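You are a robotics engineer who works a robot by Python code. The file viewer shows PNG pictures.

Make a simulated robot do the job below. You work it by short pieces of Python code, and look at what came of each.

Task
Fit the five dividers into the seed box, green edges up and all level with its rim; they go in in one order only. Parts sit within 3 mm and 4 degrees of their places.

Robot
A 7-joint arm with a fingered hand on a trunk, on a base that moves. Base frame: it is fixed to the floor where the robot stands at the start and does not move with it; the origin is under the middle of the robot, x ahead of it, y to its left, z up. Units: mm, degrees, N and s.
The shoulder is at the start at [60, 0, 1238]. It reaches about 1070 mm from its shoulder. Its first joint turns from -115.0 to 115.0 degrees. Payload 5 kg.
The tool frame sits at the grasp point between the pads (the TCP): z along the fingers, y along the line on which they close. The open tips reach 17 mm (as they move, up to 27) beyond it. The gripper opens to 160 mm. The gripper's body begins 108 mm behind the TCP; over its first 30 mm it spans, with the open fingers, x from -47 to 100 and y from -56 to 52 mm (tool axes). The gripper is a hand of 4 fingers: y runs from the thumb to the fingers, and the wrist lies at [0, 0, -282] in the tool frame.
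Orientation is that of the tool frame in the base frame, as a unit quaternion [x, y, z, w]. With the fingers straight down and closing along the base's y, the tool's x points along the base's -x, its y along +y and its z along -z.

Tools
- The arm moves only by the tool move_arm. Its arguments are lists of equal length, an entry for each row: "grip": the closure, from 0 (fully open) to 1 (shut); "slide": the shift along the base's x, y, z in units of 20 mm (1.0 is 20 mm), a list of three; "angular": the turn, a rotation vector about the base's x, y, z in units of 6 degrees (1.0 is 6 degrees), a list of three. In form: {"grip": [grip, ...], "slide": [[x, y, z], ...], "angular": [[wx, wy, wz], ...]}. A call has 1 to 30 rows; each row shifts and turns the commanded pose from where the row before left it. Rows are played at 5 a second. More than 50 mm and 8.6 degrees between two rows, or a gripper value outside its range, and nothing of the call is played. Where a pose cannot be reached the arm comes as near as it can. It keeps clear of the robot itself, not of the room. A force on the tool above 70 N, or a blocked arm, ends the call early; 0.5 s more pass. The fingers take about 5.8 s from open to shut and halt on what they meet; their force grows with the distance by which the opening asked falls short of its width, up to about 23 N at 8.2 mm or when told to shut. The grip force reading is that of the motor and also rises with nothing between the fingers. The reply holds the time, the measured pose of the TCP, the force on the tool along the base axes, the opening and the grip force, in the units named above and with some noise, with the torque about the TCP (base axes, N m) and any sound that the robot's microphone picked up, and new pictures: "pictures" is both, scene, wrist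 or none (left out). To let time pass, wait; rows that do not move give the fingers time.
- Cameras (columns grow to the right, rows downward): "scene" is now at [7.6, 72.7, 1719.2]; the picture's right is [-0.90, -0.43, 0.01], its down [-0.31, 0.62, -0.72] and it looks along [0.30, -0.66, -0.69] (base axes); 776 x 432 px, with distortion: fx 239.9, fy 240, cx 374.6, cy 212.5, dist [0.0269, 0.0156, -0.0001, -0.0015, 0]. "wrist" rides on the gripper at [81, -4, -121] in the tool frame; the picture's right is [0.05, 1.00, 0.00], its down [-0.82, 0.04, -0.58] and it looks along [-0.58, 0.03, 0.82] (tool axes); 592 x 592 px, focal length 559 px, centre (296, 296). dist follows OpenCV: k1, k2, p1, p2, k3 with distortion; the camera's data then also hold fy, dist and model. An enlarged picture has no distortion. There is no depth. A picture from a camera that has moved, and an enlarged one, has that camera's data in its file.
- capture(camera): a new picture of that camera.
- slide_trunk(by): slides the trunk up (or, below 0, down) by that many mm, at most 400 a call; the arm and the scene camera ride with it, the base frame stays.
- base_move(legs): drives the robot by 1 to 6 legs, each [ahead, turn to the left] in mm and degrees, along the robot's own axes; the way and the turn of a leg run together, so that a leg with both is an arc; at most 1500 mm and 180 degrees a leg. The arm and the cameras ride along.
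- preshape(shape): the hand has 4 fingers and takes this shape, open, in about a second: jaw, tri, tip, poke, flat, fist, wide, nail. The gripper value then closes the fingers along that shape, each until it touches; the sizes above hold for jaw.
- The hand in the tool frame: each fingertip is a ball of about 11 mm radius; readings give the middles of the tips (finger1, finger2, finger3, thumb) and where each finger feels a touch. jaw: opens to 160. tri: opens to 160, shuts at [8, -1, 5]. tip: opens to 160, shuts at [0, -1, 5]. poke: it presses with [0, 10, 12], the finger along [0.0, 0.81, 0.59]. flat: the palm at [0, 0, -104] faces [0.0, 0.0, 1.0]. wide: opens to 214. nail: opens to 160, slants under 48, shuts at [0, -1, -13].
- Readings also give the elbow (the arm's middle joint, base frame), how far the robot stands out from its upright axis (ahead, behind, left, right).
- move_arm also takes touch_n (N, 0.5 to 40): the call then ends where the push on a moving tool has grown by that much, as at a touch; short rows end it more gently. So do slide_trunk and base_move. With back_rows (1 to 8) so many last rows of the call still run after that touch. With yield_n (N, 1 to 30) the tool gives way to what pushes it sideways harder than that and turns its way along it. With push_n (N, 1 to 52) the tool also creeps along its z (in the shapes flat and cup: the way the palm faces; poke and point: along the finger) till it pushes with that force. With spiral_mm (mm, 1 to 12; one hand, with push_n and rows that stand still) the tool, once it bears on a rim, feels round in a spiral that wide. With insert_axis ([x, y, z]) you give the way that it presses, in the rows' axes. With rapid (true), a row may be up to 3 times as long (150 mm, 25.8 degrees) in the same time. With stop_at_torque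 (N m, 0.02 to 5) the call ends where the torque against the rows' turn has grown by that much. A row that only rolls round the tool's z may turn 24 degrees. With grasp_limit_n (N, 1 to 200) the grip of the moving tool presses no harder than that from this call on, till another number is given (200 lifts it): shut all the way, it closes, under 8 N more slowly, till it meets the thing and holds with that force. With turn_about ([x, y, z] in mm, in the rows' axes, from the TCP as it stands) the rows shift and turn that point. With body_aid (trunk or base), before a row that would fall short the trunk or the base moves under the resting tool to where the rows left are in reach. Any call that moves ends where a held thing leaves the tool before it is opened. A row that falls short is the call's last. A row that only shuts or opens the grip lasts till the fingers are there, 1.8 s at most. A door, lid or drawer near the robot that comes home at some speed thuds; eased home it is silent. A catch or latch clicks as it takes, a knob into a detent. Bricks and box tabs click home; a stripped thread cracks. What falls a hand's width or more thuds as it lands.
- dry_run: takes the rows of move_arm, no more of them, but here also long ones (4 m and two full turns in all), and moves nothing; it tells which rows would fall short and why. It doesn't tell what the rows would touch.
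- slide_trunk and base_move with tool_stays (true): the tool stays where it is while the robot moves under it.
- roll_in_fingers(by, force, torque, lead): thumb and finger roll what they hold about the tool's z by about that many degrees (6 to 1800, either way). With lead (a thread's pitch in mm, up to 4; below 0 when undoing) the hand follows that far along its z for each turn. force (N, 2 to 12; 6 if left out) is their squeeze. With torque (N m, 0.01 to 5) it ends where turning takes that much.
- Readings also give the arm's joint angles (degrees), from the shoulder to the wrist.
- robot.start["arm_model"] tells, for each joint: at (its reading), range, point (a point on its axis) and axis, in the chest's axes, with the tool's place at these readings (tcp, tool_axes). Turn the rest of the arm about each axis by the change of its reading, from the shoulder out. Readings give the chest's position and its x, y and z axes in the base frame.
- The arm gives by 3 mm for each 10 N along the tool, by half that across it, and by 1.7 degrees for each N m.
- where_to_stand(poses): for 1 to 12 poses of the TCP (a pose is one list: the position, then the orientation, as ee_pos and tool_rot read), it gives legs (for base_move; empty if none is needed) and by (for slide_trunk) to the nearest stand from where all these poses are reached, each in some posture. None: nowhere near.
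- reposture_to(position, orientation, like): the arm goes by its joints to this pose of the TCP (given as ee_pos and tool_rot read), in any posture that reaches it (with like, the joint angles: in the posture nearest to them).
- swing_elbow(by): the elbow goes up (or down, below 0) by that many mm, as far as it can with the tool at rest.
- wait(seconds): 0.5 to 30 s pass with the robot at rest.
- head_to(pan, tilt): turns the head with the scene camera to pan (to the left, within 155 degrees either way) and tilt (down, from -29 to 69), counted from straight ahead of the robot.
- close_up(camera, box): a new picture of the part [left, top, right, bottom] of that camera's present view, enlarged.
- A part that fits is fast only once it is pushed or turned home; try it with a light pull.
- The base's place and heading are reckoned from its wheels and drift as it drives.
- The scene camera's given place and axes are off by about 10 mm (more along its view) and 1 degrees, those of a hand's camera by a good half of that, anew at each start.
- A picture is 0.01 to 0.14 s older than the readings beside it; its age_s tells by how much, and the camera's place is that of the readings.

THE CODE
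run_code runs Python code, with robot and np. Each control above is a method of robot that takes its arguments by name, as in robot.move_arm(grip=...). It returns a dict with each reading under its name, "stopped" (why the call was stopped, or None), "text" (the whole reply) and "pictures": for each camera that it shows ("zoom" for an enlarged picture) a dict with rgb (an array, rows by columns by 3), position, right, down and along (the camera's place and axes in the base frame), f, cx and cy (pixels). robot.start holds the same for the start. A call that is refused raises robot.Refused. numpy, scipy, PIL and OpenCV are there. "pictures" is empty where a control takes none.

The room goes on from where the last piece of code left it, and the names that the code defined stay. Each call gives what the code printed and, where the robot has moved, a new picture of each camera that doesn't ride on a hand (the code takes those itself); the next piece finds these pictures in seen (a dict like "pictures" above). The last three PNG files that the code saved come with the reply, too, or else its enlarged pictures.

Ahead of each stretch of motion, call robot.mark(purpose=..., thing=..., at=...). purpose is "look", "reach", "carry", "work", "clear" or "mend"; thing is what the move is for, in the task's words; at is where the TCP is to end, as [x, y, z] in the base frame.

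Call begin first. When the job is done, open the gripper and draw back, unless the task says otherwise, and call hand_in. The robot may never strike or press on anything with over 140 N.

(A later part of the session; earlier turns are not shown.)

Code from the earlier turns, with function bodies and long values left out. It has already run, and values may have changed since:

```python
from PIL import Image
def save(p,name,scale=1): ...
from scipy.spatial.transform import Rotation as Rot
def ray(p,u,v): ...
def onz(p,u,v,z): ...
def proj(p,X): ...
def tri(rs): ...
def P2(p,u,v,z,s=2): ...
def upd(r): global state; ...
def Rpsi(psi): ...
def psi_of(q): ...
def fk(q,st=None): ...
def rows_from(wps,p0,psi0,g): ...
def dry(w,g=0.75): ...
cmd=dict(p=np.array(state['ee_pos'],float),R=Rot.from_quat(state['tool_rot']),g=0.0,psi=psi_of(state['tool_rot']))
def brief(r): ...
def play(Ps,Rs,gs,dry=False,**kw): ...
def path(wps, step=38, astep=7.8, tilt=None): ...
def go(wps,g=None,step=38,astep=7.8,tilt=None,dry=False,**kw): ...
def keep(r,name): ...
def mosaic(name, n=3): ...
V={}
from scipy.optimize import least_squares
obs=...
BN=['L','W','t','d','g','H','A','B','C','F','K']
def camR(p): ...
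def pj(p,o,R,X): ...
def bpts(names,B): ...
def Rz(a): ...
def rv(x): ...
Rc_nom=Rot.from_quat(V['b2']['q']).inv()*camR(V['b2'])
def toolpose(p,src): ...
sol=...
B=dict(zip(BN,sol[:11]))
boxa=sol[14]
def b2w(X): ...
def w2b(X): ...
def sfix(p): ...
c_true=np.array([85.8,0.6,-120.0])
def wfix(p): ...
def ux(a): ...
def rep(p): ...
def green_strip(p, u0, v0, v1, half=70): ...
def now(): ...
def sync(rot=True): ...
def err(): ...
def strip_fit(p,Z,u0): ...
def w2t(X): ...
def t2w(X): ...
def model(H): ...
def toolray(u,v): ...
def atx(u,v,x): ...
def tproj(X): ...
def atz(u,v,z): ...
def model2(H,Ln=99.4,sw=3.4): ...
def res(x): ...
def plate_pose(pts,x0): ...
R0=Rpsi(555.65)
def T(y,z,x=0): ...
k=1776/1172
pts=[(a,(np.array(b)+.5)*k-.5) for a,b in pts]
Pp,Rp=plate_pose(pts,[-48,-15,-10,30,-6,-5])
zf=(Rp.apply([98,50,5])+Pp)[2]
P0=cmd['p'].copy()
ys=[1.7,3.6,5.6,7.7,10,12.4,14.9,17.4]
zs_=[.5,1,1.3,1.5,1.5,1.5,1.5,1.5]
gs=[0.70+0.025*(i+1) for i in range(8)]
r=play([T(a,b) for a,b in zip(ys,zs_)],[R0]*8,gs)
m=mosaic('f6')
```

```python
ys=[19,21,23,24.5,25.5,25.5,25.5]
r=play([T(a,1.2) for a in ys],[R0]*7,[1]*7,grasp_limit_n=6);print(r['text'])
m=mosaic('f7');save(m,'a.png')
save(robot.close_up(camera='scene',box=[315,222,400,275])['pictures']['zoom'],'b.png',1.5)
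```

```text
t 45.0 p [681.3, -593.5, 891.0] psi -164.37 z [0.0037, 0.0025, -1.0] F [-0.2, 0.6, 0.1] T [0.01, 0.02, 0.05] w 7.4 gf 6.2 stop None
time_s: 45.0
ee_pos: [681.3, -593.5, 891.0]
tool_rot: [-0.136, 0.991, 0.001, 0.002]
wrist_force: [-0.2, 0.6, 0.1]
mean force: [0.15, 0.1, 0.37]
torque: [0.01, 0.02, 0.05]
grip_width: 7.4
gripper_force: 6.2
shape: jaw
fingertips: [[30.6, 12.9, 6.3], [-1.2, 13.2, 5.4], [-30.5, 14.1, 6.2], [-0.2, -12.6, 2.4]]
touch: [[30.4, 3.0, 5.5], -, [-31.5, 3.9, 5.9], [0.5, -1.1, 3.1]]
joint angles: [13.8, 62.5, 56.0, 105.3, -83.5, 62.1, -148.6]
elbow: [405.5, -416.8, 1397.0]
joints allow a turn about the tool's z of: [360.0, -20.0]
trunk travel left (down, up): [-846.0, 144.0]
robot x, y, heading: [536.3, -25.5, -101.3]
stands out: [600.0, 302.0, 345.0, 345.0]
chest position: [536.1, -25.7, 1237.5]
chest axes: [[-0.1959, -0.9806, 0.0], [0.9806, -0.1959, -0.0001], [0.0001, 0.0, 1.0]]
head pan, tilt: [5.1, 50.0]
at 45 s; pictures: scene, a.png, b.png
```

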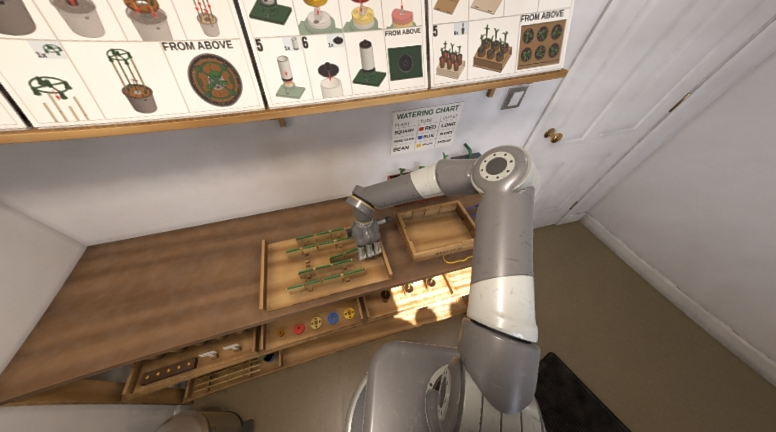

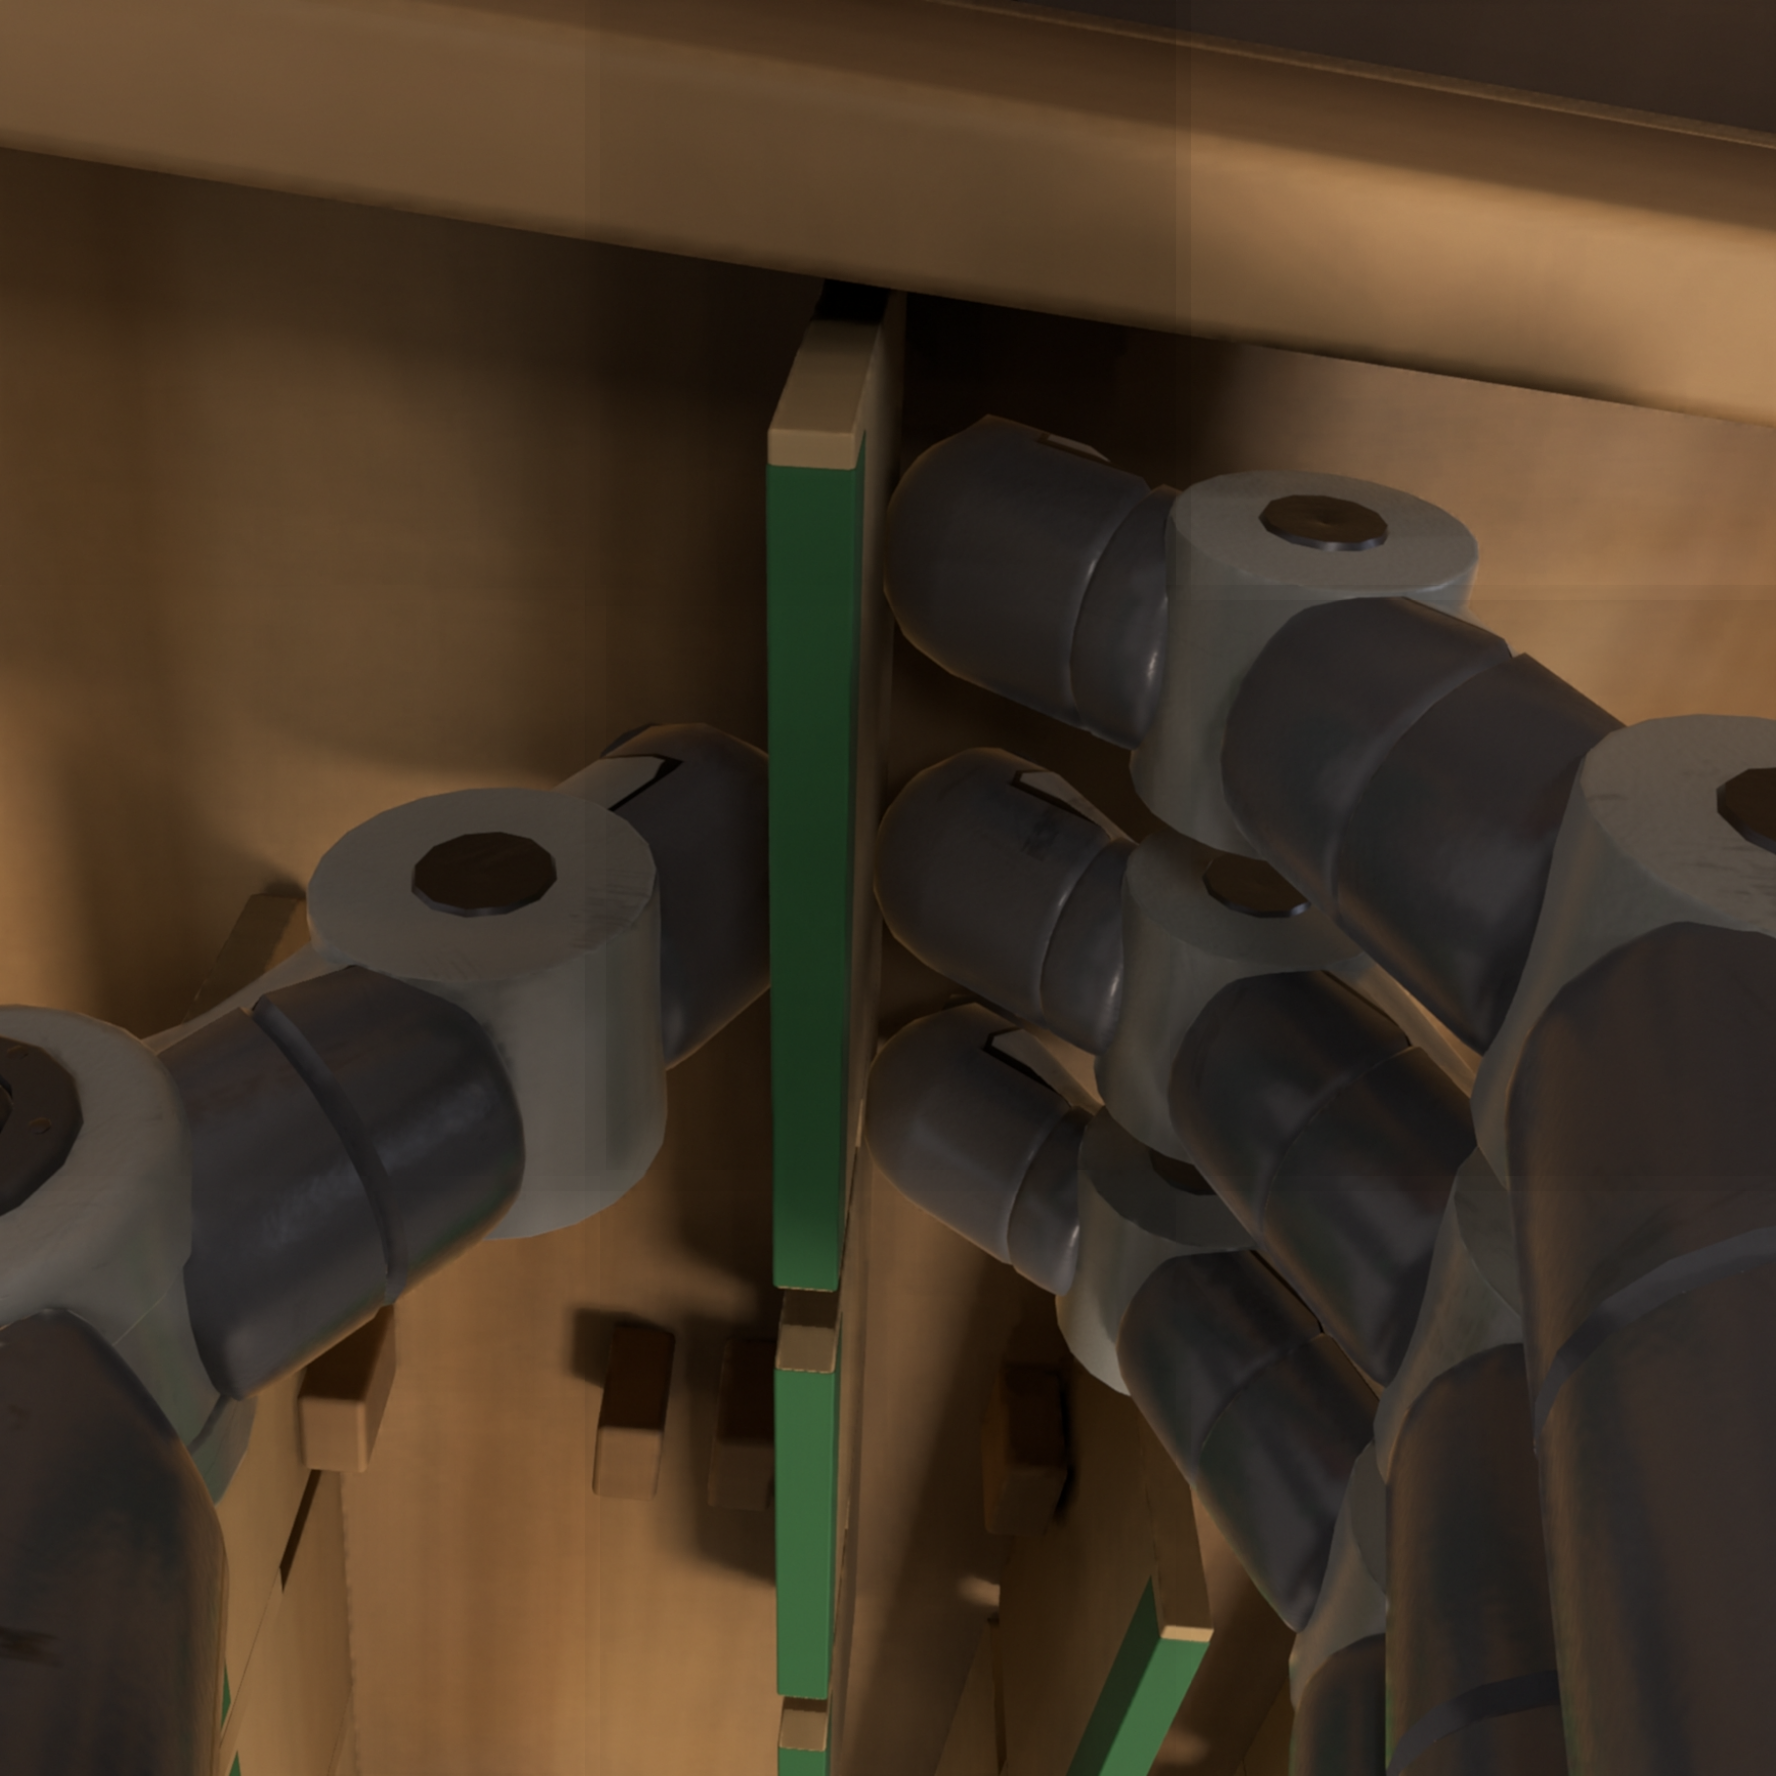

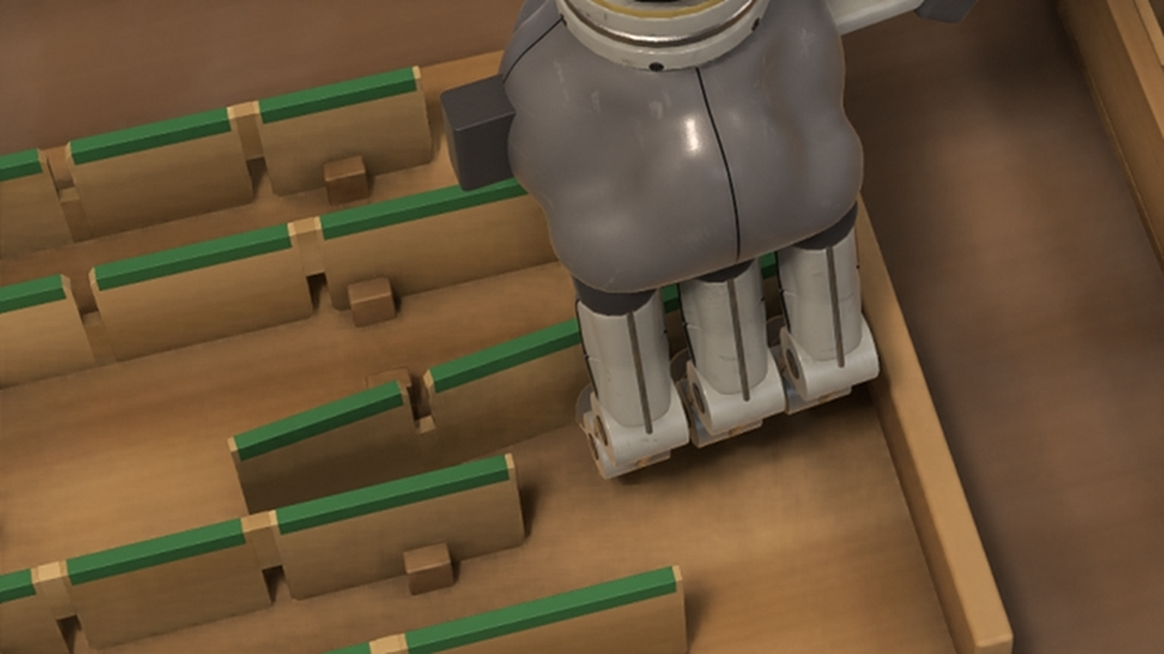

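```python
P0=cmd['p'].copy()
r=play([T(0,-2,-.5),T(0,-5,-1.5),T(0,-7,-2)],[R0]*3,[1]*3);print(r['fingertips'],r.get('touch'))
m=mosaic('f8')
r=upd(robot.wait(seconds=1.5));brief(r);print(r['fingertips'],r.get('touch'))
m=mosaic('f9')
Image.fromarray(np.concatenate([V[k]['rgb'][200:,560:1140] for k in ('f7','f8','f9')],1)).save('a.png')
save(robot.close_up(camera='scene',box=[315,222,400,275])['pictures']['zoom'],'b.png',1.5)
for k in ('f7','f8','f9'):
    E=green_strip(V[k],lambda v:820,2,1775,half=90);br=np.where(np.diff(E[:,0])>5)[0];print(k,E[3],[(E[i-3],E[i+4]) for i in br])
```

```text
t 46.1 p [680.8, -592.5, 899.3] psi -164.37 z [0.004, 0.0005, -1.0] F [0.4, -0.1, 0.1] T [-0.01, 0.0, 0.04] w 6.5 gf 5.5 stop None
[[29.5, 12.1, 5.9], [0.2, 13.2, 5.8], [-30.3, 13.1, 5.9], [-0.2, -12.6, 2.4]] [[30.4, 1.5, 4.9], [-0.3, 3.4, 5.2], [-30.7, 4.3, 5.5], [0.0, -2.3, 3.7]]
t 47.6 p [680.9, -592.5, 899.3] psi -164.37 z [0.004, 0.0005, -1.0] F [0.5, 0.3, -0.1] T [0.02, 0.05, 0.03] w 6.5 gf 6.5 stop None
[[29.5, 12.1, 5.9], [0.2, 13.2, 5.8], [-30.3, 13.1, 5.9], [-0.2, -12.6, 2.4]] [[29.7, 3.5, 5.7], [0.2, 3.8, 4.9], [-31.5, 3.8, 5.6], [-0.3, -1.5, 4.4]]
f7 [474.   766.08 863.37] [(array([1284.  ,  772.9 ,  838.25]), array([1377.  ,  773.73,  838.12])), (array([1694.  ,  782.4 ,  826.91]), array([1755.  ,  777.79,  828.27]))]
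code18:14: RuntimeWarning: divide by zero encountered in divide
  return xs[-1]+sg*.5-sg*np.clip((y-lo)/(hi-lo),0,1).sum()
code18:14: RuntimeWarning: invalid value encountered in divide
  return xs[-1]+sg*.5-sg*np.clip((y-lo)/(hi-lo),0,1).sum()
f8 [477.   828.19 912.5 ] [(array([1283.  ,  821.7 ,  885.02]), array([1375.  ,  819.78,  881.27])), (array([1688. ,  817.6,  867.9]), array([1749.  ,  815.38,  865.53]))]
f9 [478.   830.09    nan] [(array([1284.  ,  823.55,  886.05]), array([1375.  ,  820.94,  882.65])), (array([1688.  ,  818.45,  869.29]), array([1749.  ,  817.11,  866.8 ]))]
at 48 s; pictures: scene, a.png, b.png
```

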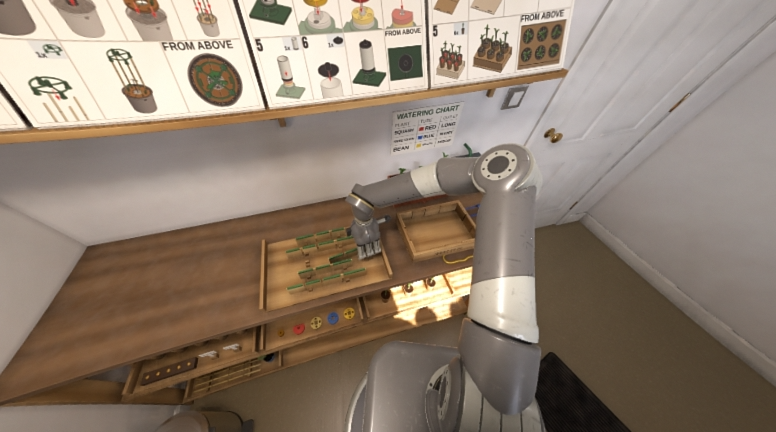

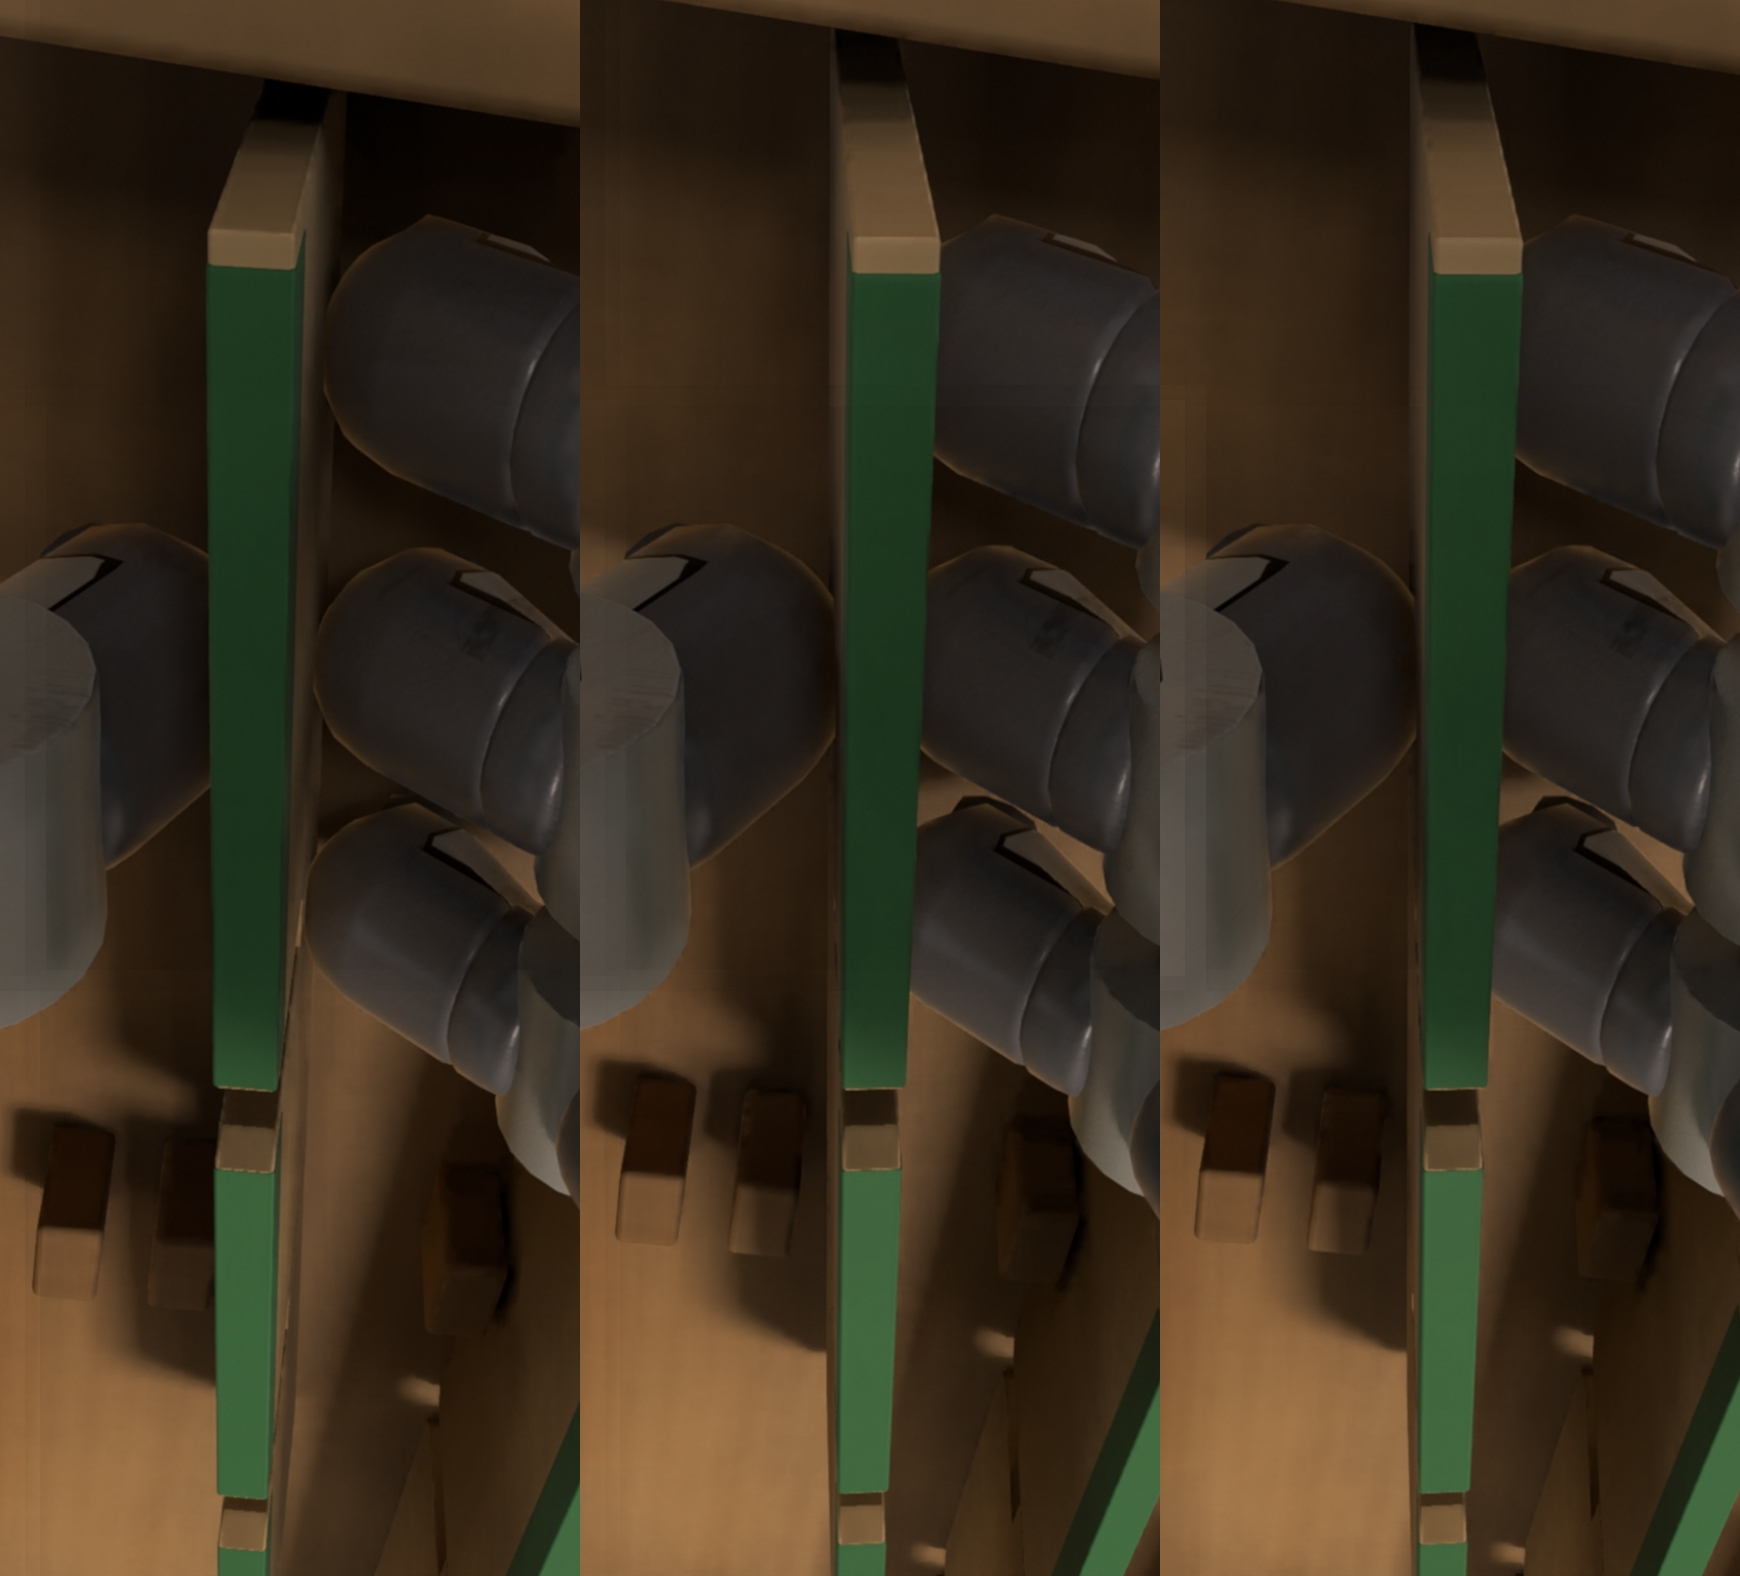

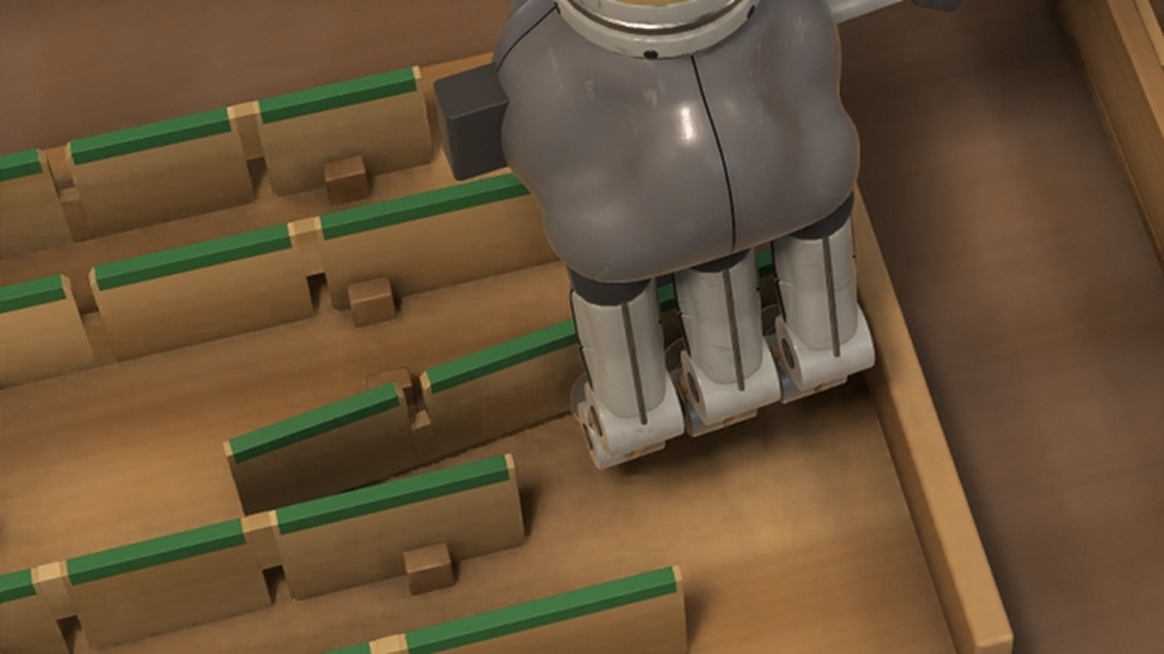

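```python
def held_pose(pts,x0):
    # model: x along, y across, z down from the top edge; None = free coordinate
    free=[(i,j) for i,q in enumerate(pts) for j in range(3) if q[0][j] is None]
    X0=np.array([[20 if c is None else c for c in q[0]] for q in pts],float);uv=np.array([q[1] for q in pts],float)
    def res(x):
        X=X0.copy()
        for n,(i,j) in enumerate(free): X[i,j]=x[6+n]
        return (tproj(Rot.from_euler('xyz',x[3:6],degrees=True).apply(X)+x[:3])-uv).ravel()
    s=least_squares(res,np.r_[x0,[20]*len(free)])
    print(s.x,'rms',np.sqrt(np.mean(s.fun**2)),'sd',(np.sqrt(np.diag(np.linalg.pinv(s.jac.T@s.jac)))*.7)[:6]);return s.x[:3],Rot.from_euler('xyz',s.x[3:6],degrees=True)
G=2.62
pts=[((99.3,-2.5,0),(835,437)),((99.3,2.5,0),(921,439)),((99.3,-2.5,None),(817,230)),((99.3,2.5,None),(876,232)),((27.4,-G,0),(824,1287)),((27.4,G,0),(887,1288)),((16.9,-G,0),(823,1369)),((16.9,G,0),(883,1370)),((-34.9,-G,0),(819,1692)),((-34.9,G,0),(870,1692)),((-45.4,-G,0),(819,1743)),((-45.4,G,0),(867,1743))]
Ph,Rh=held_pose(pts,[-48,2,-26,2,0,0])
def goal(cen,head,top,Ph,Rh):
    # tool pose that puts the middle of the top edge at box (cen, top) with the plate's x at that heading
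    Rw=Rpsi(head)*Rh.inv();P=b2w([cen[0],cen[1],top])-Rw.apply(Ph)
    a=psi_of(Rw.as_quat());a+=360*round((head-a)/360)
    return P,a,np.degrees((Rpsi(a).inv()*Rw).as_rotvec())
Pg,ag,tl=goal((B['C'],0),270+boxa,62,Ph,Rh);print(Pg,ag,tl)
x,y,z=cmd['p']
w1=[[x+3,y,930,555.6],[x+2,y,965,555.6],[x-25,y-3,988,532],[520,-625,990,410]]
print(len(path(w1)[0]),go(w1,dry=True))
print(robot.dry_run(**rows_from([(q[:3],q[3]) for q in w1]+[(Pg,ag),(Pg-[0,0,62],ag)],cmd['p'],cmd['psi'],1))['text'])
```

```text
[-47.6    3.46 -25.96   3.63   0.53  -1.17  44.57  44.47] rms 1.1148120594777486 sd [0.08 0.02 0.07 0.06 0.06 0.02]
[ 327.6  -717.34  952.17] 277.73131009262636 [-3.64 -0.45 -0.01]
22 every row is in reach
fingertips at the last pose, as now bent (base frame): [[549.0, -608.0, 984.0], [530.0, -632.0, 984.0], [511.0, -655.0, 984.0], [510.0, -615.0, 987.0]]
every row is in reach
fingertips at the last pose, as now bent (base frame): [[320.0, -747.0, 884.0], [315.0, -717.0, 884.0], [311.0, -688.0, 884.0], [341.0, -714.0, 887.0]]
at 48 s; pictures: scene
```

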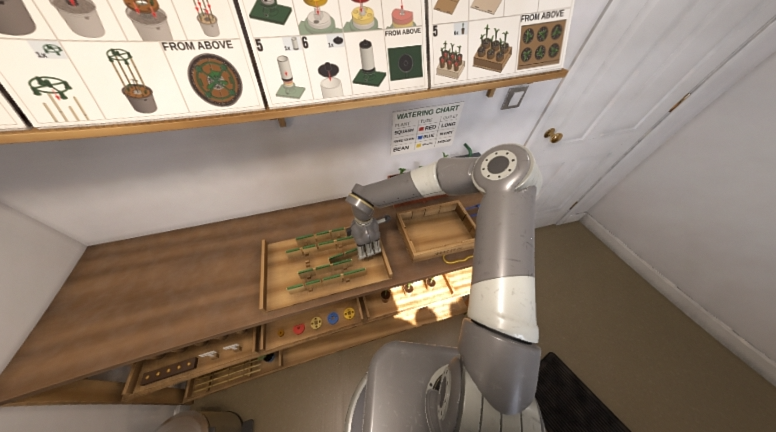

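```python
robot.mark(purpose='carry',thing='first divider (short, both slots up)',at=(Pg-[0,0,62]).tolist())
r=go(w1,step=22,astep=7.5);print(r.get('touch'))
if not r['stopped'] and r['grip_width']>4:
    r=go([[Pg[0]+20,Pg[1]+18,978,ag+10],[*Pg,ag]],step=22,astep=7.5,tilt=tl);err();print(r['text'])
m=mosaic('i3a');save(m,'a.png')
zs=robot.close_up(camera='scene',box=[395,185,505,264])['pictures']['zoom'];save(zs,'b.png',2)
```

```text
t 52.7 p [520.9, -624.4, 988.5] psi 49.65 z [0.0027, -0.001, -1.0] F [-1.0, 0.5, 0.0] T [0.03, -0.03, 0.0] w 6.5 gf 5.9 stop None
[[29.8, 3.1, 5.1], [-0.7, 3.7, 4.6], [-30.0, 3.9, 6.2], [-0.2, -1.9, 5.0]]
t 57.2 p [328.1, -714.7, 951.3] psi -82.56 z [-0.0655, 0.0042, -0.9978] F [0.3, 0.5, 0.0] T [-0.02, 0.0, -0.05] w 6.1 gf 6.0 stop None
true [ 325.67 -715.13  950.91] psi -82.56 err [-1.93  2.21 -1.27] [ 0.2   0.21 -0.29] ee-true [2.43 0.43 0.39]
time_s: 57.2
ee_pos: [328.1, -714.7, 951.3]
tool_rot: [0.751, -0.659, -0.026, 0.02]
wrist_force: [0.3, 0.5, 0.0]
torque: [-0.02, 0.0, -0.05]
grip_width: 6.1
gripper_force: 6.0
shape: jaw
fingertips: [[29.5, 12.1, 5.9], [0.2, 13.2, 5.8], [-30.3, 13.1, 5.9], [-0.2, -12.6, 2.4]]
touch: [[30.0, 1.8, 4.8], [0.0, 2.9, 4.5], [-30.6, 4.5, 5.7], [-0.2, -2.4, 4.1]]
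joint angles: [18.3, 53.1, 22.0, 78.1, -43.6, 62.1, 66.4]
elbow: [374.8, -377.8, 1439.0]
joints allow a turn about the tool's z of: [190.0, -250.0]
trunk travel left (down, up): [-846.0, 144.0]
robot x, y, heading: [536.3, -25.5, -101.3]
stands out: [818.0, 302.0, 345.0, 345.0]
chest position: [535.6, -27.1, 1238.3]
chest axes: [[-0.1959, -0.9806, -0.0004], [0.9806, -0.1959, -0.0001], [0.0001, -0.0004, 1.0]]
head pan, tilt: [5.1, 50.0]
at 57 s; pictures: scene, a.png, b.png
```

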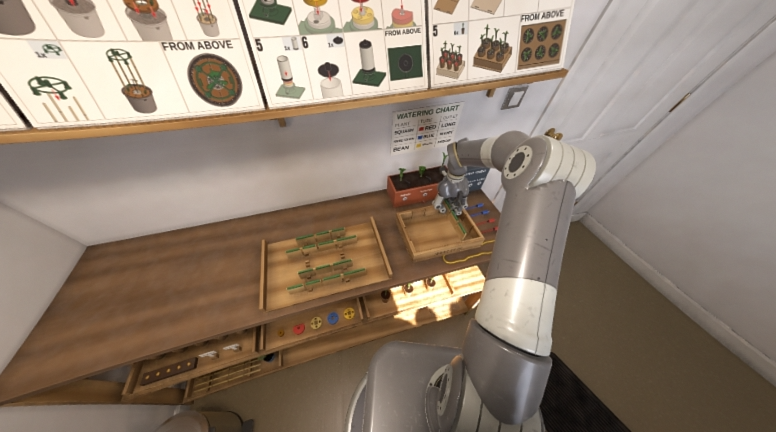

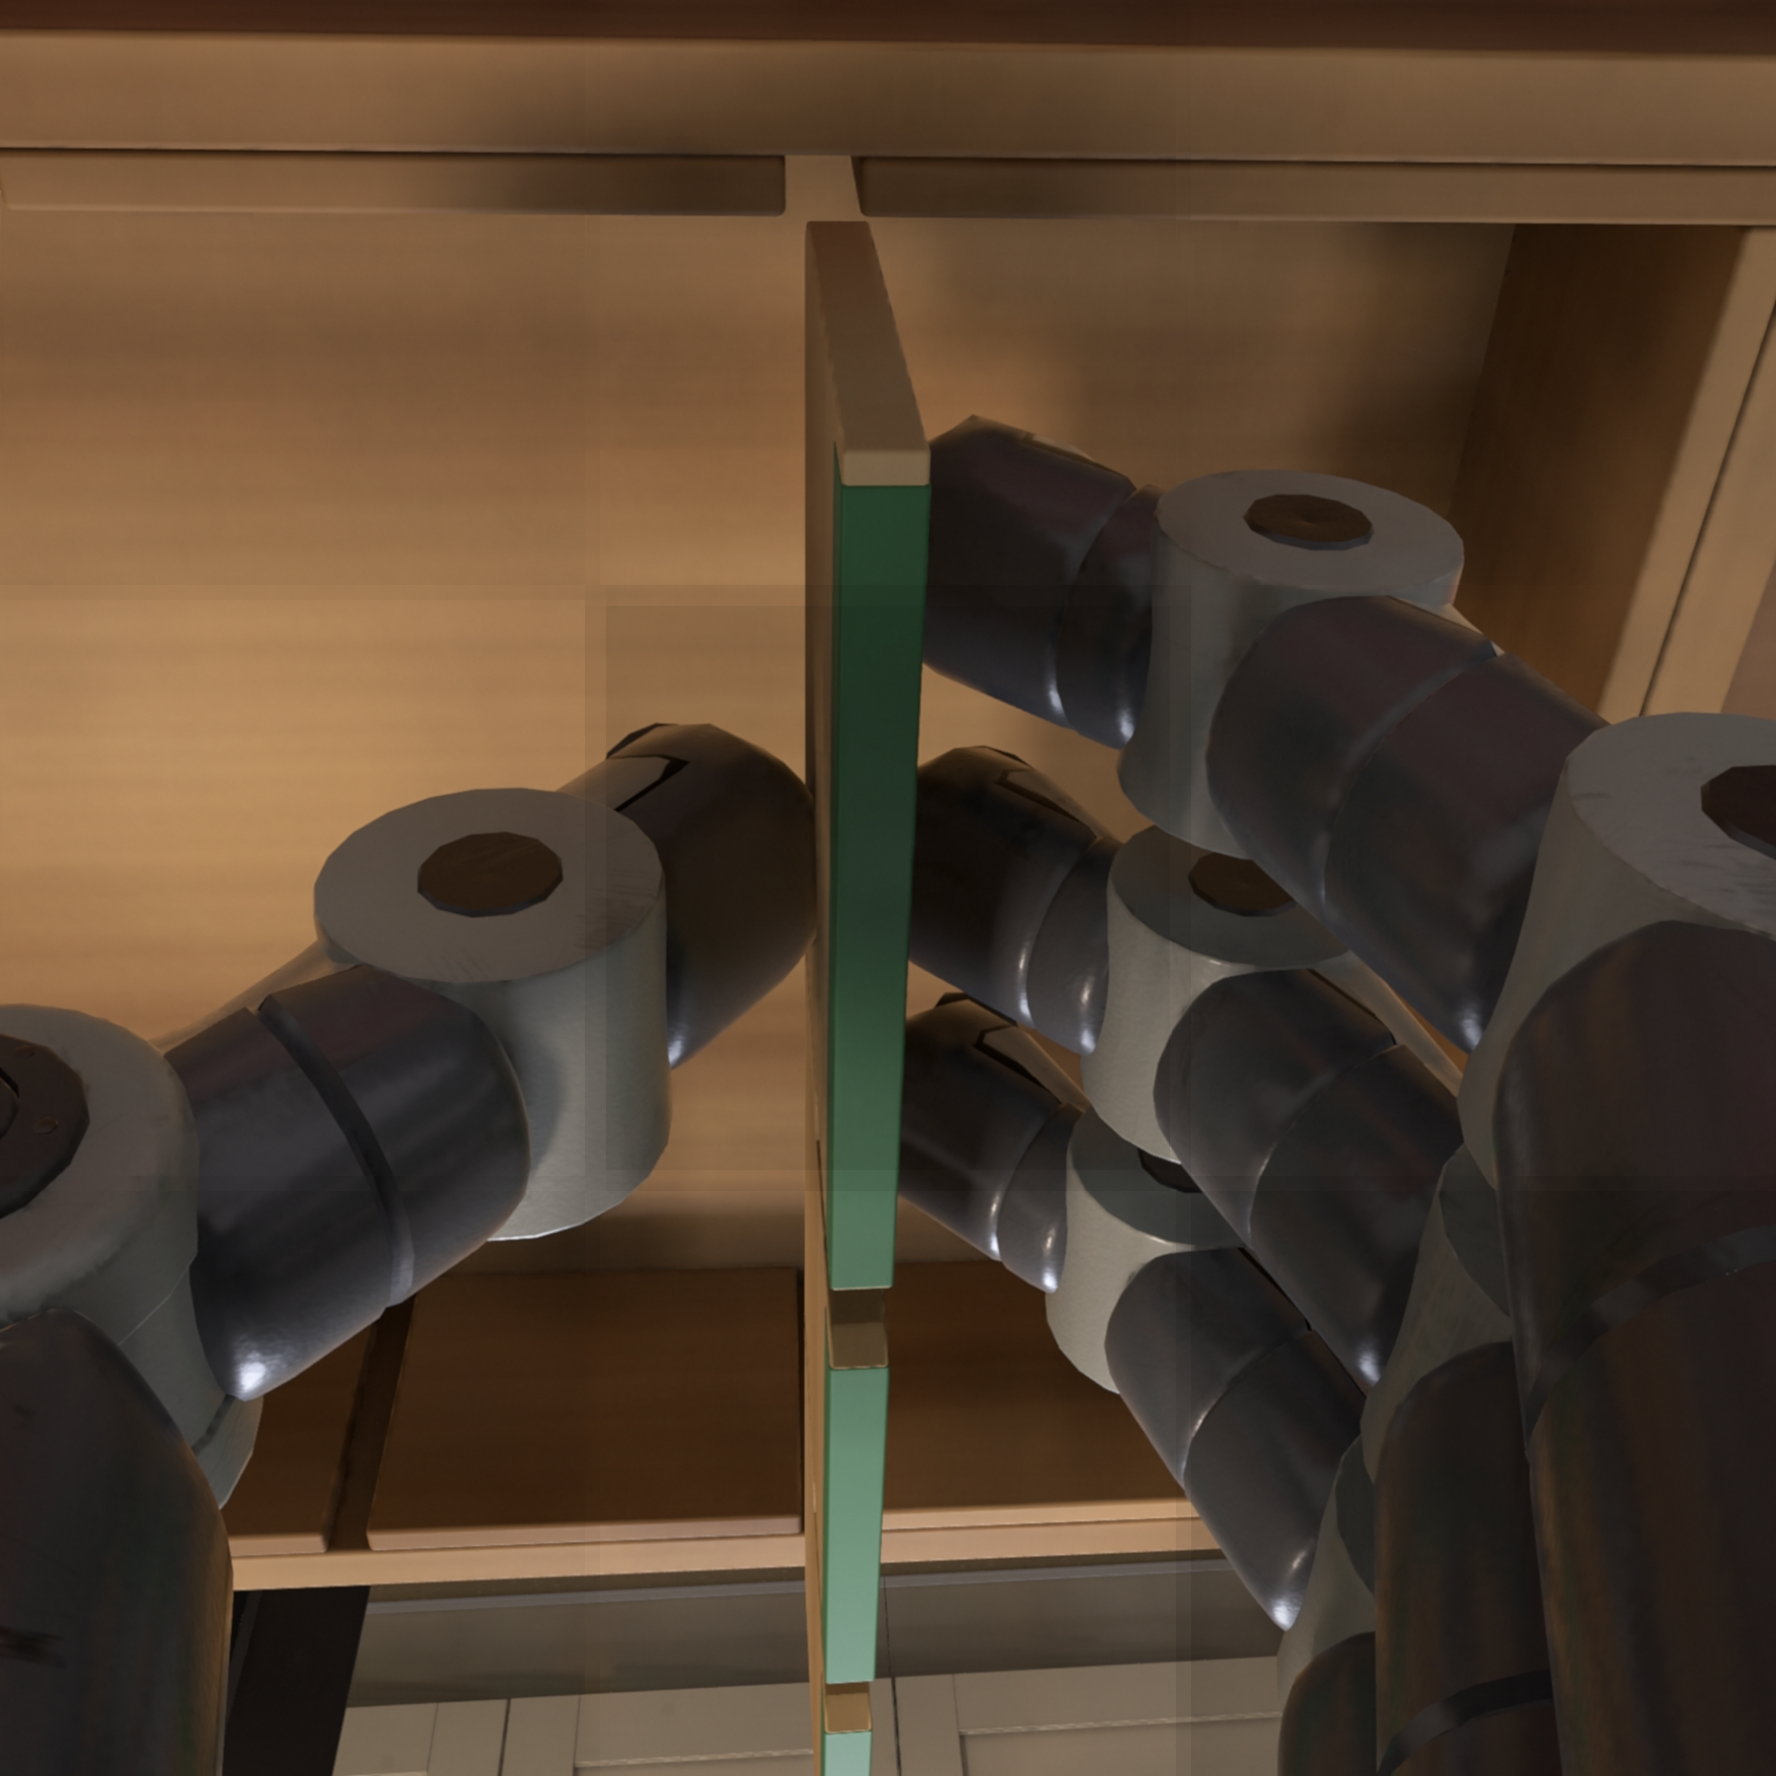

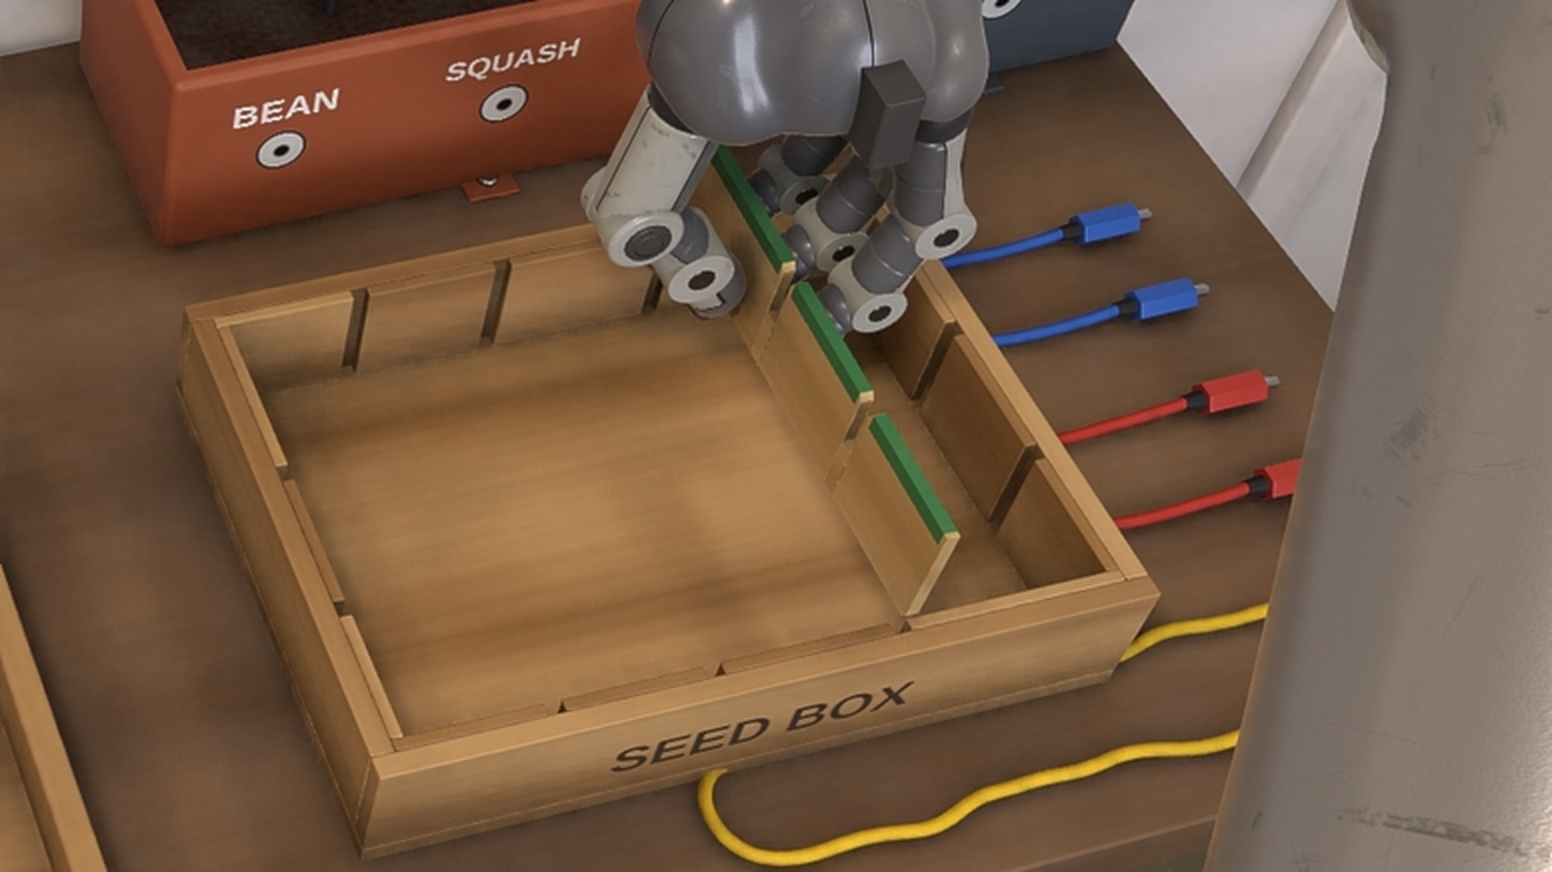

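```python
def box_pose(p,pts,extra=None):
    # tool pose in the base frame (as the box defines it) from picked points; None = free coordinate
    t0,Rq=toolpose(p,'cam');env=dict(B,n=None);env.update(extra or {})
    Xs=[eval(q[0],{},env) for q in pts];uv=np.array([q[1:] for q in pts],float)
    def res(x):
        t=t0+x[:3];R=rv(x[3:])*Rq;f=lambda X:tproj(R.inv().apply(b2w(np.array(X,float))-t))[0];out=[]
        for X,u in zip(Xs,uv):
            if None in X:
                a=f([-10 if c is None else c for c in X]);b=f([0 if c is None else c for c in X]);d=(b-a)/np.linalg.norm(b-a);out.append(d[0]*(u-a)[1]-d[1]*(u-a)[0])
            else: out+=list(f(X)-u)
        return np.r_[out,x[:3]/2,x[3:]/.15]
    s=least_squares(res,np.zeros(6),loss='soft_l1',f_scale=1.5);print('box fit',s.x,'res',np.round(s.fun[:-6],1))
    return t0+s.x[:3],rv(s.x[3:])*Rq
def report(t,R,Ph,Rh,Ln):
    for X in ([Ln,0,50],[-Ln,0,50],[Ln,0,0],[-Ln,0,0]): print(X,w2b(t+R.apply(Ph+Rh.apply(X))))
t,R=box_pose(V['i3a'],[("C+g,-W,0",785,155),("C+g,-W+d,0",785,215),("C-g,-W,0",862,157),("C-g,-W+d,0",863,217),("B-g,-W+d,0",6,208),("-L+d,-W+d,0",1745,227),("-L+d,n,-H",1516,226),("-L,n,0",1775,313),("-L,n,0",1646,713),("n,-W-t,0",0,30),("n,-W-t,0",1775,56),("n,-W,0",0,149),("n,-W,0",1775,165),("B+g,W,0",328,1552),("B-g,W,0",371,1549),("B-g,W-d,0",366,1533),("C+g,W-d,-H",797,1268),("C+g,W-d,0",800,1518),("n,W+t,0",235,1591),("n,W+t,0",1215,1547)])
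pts=[((99.3,-2.5,0),(843,450)),((99.3,2.5,0),(929,451)),((99.3,-2.5,None),(810,222)),((99.3,2.5,None),(868,222)),((27.4,-G,0),(829,1287)),((27.4,G,0),(892,1287)),((16.9,-G,0),(829,1367)),((16.9,G,0),(889,1368)),((-34.9,-G,0),(825,1682)),((-34.9,G,0),(876,1681)),((-45.4,-G,0),(824,1732)),((-45.4,G,0),(872,1731))]
Ph,Rh=held_pose(pts,[-48,2,-26,2,0,0]);report(t,R,Ph,Rh,99.3);print(B['C'])
```

```text
box fit [ 0.88 -1.29 -0.19 -0.11 -0.11 -0.12] res [ 0.2  2.6  0.8 -4.7  1.   1.4 -0.7 -6.2 -1.4 -3.6  8.2 -9.4  3.6 -6.5 -7.6  2.1  0.5  1.2  2.  -1.7 -0.2 -0.2  1.   0.3  0.5 -0.1  3.   2.4 -2.5 -1.8  0. ]
[-48.1    3.98 -25.07   4.77   1.35  -1.19  46.95  47.37] rms 1.1833384280498076 sd [0.08 0.02 0.08 0.06 0.06 0.02]
[99.3, 0, 50] [-52.99 -98.38  11.02]
[-99.3, 0, 50] [-51.84 100.2    8.57]
[99.3, 0, 0] [-53.91 -97.76  61.01]
[-99.3, 0, 0] [-52.76 100.83  58.55]
-52.260191062815224
at 57 s; pictures: none, as the robot has not moved
```

```python
obs['i3a']=[("C+g,-W,0",785,155),("C+g,-W+d,0",785,215),("C-g,-W,0",862,157),("C-g,-W+d,0",863,217),("B-g,-W+d,0",6,208),("-L+d,-W+d,0",1745,227),("-L+d,n,-H",1516,226),("-L,n,0",1775,313),("-L,n,0",1646,713),("n,-W-t,0",0,30),("n,-W-t,0",1775,56),("n,-W,0",0,149),("n,-W,0",1775,165),("B+g,W,0",328,1552),("B-g,W,0",371,1549),("B-g,W-d,0",366,1533),("C+g,W-d,-H",797,1268),("C+g,W-d,0",800,1518),("n,W+t,0",235,1591),("n,W+t,0",1215,1547)]
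obs['d3d']=[("-L+d,F+g,0",15,120),("-L+d,F-g,0",31,194),("-L+d,K+g,0",143,693),("-L,K+g,0",104,692),("-L+d,K-g,0",156,742),("-L,K-g,0",117,740),("-L+d,F+g,-H",189,33),("-L+d,F-g,-H",197,101),("-L+d,K+g,-H",270,524),("-L+d,K-g,-H",278,572),("-L-t,n,0",0,603),("-L-t,n,0",110,1003),("-L,n,0",0,283),("-L,n,0",186,1030)]
def resid(pts,env,f):
    out=[]
    for q in pts:
        X=eval(q[0],{},env);u=np.array(q[1:],float)
        if None in X:
            a=f([-10 if c is None else c for c in X]);b=f([0 if c is None else c for c in X]);d=(b-a)/np.linalg.norm(b-a);out.append(d[0]*(u-a)[1]-d[1]*(u-a)[0])
        else: out+=list(f(X)-u)
    return out
def mtool(p):
    t,R=toolpose(p,'cam');return (t+p['ee'])/2,R
def res(x):
    env=dict(zip(BN,x[:11]),n=None);out=[];Rcc=rv(x[18:21])*Rc_nom
    for i,(k,ob) in enumerate(obs.items()):
        p=V[k];t,R=mtool(p);e=x[21+6*i:27+6*i];t=t+e[:3];R=rv(e[3:])*R
        o=t+R.apply(x[15:18]);M=(R*Rcc).as_matrix();Mb=Rz(x[14]).as_matrix()
        def f(X):
            Y=M.T@(Mb@np.array(X,float)+x[11:14]-o);return 888+1678.2*Y[:2]/Y[2]
        out+=resid(ob,env,f)
    pri=np.r_[(x[21:].reshape(-1,6)/np.array([.8]*3+[.15]*3)).ravel(),(x[15:18]-[85.3,.74,-120])/[.5,.3,.7],x[18:21]/.6]
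    return np.r_[out,pri]
s=least_squares(res,np.r_[sol[:15],c_true,sol[18:21],np.zeros(6*len(obs))],loss='soft_l1',f_scale=2)
print(s.cost,dict(zip(BN,np.round(s.x[:11],2).tolist())));print(s.x[11:21]);print(s.x[21:].reshape(-1,6));print(np.round(s.fun,0))
```

```text
199.40498379422223 {'L': 139.61, 'W': 99.55, 't': 8.84, 'd': 4.62, 'g': 3.33, 'H': 48.7, 'A': 79.96, 'B': 19.92, 'C': -51.89, 'F': 39.83, 'K': -21.98}
[ 371.09 -661.07  918.57    8.89   85.12    0.74 -120.      0.09    0.07    0.18]
[[ 0.01 -0.13  0.08  0.23 -0.   -0.08]
 [-0.09  0.19  0.96 -0.13 -0.02  0.05]
 [ 0.02 -0.03 -0.52  0.18 -0.02 -0.01]
 [ 0.03  0.13  0.14  0.01 -0.06 -0.11]
 [ 0.02 -0.15 -0.58 -0.09 -0.12  0.14]]
[-1. -3. -1.  0.  1. -1. -3.  1. -0. -0. -0.  1.  0. -1.  2.  1. -1.  0. -1.  1.  1. -1.  2.  1.  1. -1. -0.  1.  3.  0. -1.  1. -1.  1.  2.  1.  2.  0. -3.
 -0. -3. -0.  0.  1.  2. -0. -1. -1. -2. -2.  1.  0.  1. -7.  1. -2. -4.  2. -1.  1.  1. -1. -2.  1. -1. -1.  1. -1.  0.  1. -1.  2.  2. -1.  1.  1. -1.  1.
  1. -2.  1.  1. -0. -0.  1.  1. -1. -1. -1. -0. -1. -1.  0. -2. -1. -2.  2.  1. -2.  0. -1. -0. -1.  1. -1. -1.  2. -1. -1.  1.  3.  1. -1. -0.  1.  0. -0.
 -2. -0. -1. -1. -0.  1. -1. -1.  1.  2.  1. -1. -0.  3. -1. -0.  1.  2.  1. -1. -0. -0. -0.  0. -1. -0. -1. -1.  0. -3.  3.  4.  2. -0.  2.  0. -1.  1.  1.
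 -1. -2. -0.  0.  8. -5.  3. -2. -5.  0.  0.  0.  2. -1.  0.  0.  2.  0. -0. -1.  1.  1. -3. -1.  1. -2. -0. -1. -0.  1.  0. -1. -1. -1.  1. -2.  1. -1.  5.
  1. -2.  0.  3. -1. -2. -3. -2. -4.  0.  0. -0.  0.  2. -0. -1. -0.  0.  1. -1. -0.  0.  0. -0. -1.  1. -0. -0.  0.  0.  0.  0. -0. -1.  0. -0. -1. -1. -1.
  1. -0.  0. -0.  0.  0.  0.]
at 57 s; pictures: none, as the robot has not moved
```

```python
B=dict(zip(BN,s.x[:11]));boxp=s.x[11:14].copy();boxa=s.x[14];c_true=s.x[15:18].copy();Rc=rv(s.x[18:21])*Rc_nom
t,R=box_pose(V['i3a'],obs['i3a']);Ph,Rh=held_pose(pts,[-48,2,-26,2,0,0]);report(t,R,Ph,Rh,99.3);print(B['C'])
def rebase(t,R):
    cmd['p']=np.array(t);cmd['R']=R;a=psi_of(R.as_quat());cmd['psi']=a+360*round((cmd['psi']-a)/360)
print('cmd was',cmd['p'],t,np.degrees((R*cmd['R'].inv()).as_rotvec()))
rebase(t,R)
Pg,ag,tl=goal((B['C'],0),270+boxa,53,Ph,Rh);print(Pg,ag,tl)
r=go([[*Pg,ag]],step=3,tilt=tl);err()
m=mosaic('i3b');save(m,'a.png')
zs=robot.close_up(camera='scene',box=[440,222,490,252])['pictures']['zoom'];save(zs,'b.png',1)
```

```text
box fit [ 1.25  0.34  0.33  0.02 -0.06 -0.11] res [-0.4  2.1  0.3 -0.7  1.1  0.9 -0.7 -2.1 -0.2  0.   7.8 -5.   2.8 -2.1 -4.6  0.2  0.   0.1  2.2 -1.4  0.4  0.3  1.6  0.5 -0.2 -1.5  1.   1.1 -3.2 -1.1  0.6]
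[-48.78   4.11 -25.08   4.77   1.35  -1.19  46.95  47.37] rms 1.1833384280498267 sd [0.08 0.02 0.08 0.06 0.06 0.02]
[99.3, 0, 50] [-52.68 -97.53   9.55]
[-99.3, 0, 50] [-51.68 101.06   7.56]
[99.3, 0, 0] [-53.57 -97.02  59.54]
[-99.3, 0, 0] [-52.57 101.57  57.55]
-51.88759143392181
cmd was [ 327.6  -717.34  952.17] [ 326.92 -714.79  951.24] [ 0.22  0.15 -0.4 ]
[ 328.18 -716.62  945.19] 277.59407341031203 [-4.8  -1.24 -0.05]
t 58.2 p [330.0, -716.1, 944.9] psi -82.00 z [-0.0811, 0.0042, -0.9967] F [0.3, 0.5, -0.2] T [0.01, -0.03, -0.02] w 6.1 gf 5.4 stop None
true [ 328.1  -717.94  945.55] psi -82.03 err [-0.07 -1.32  0.37] [-0.47 -0.08  0.38] ee-true [ 1.9   1.84 -0.65]
at 58 s; pictures: scene, a.png, b.png
```

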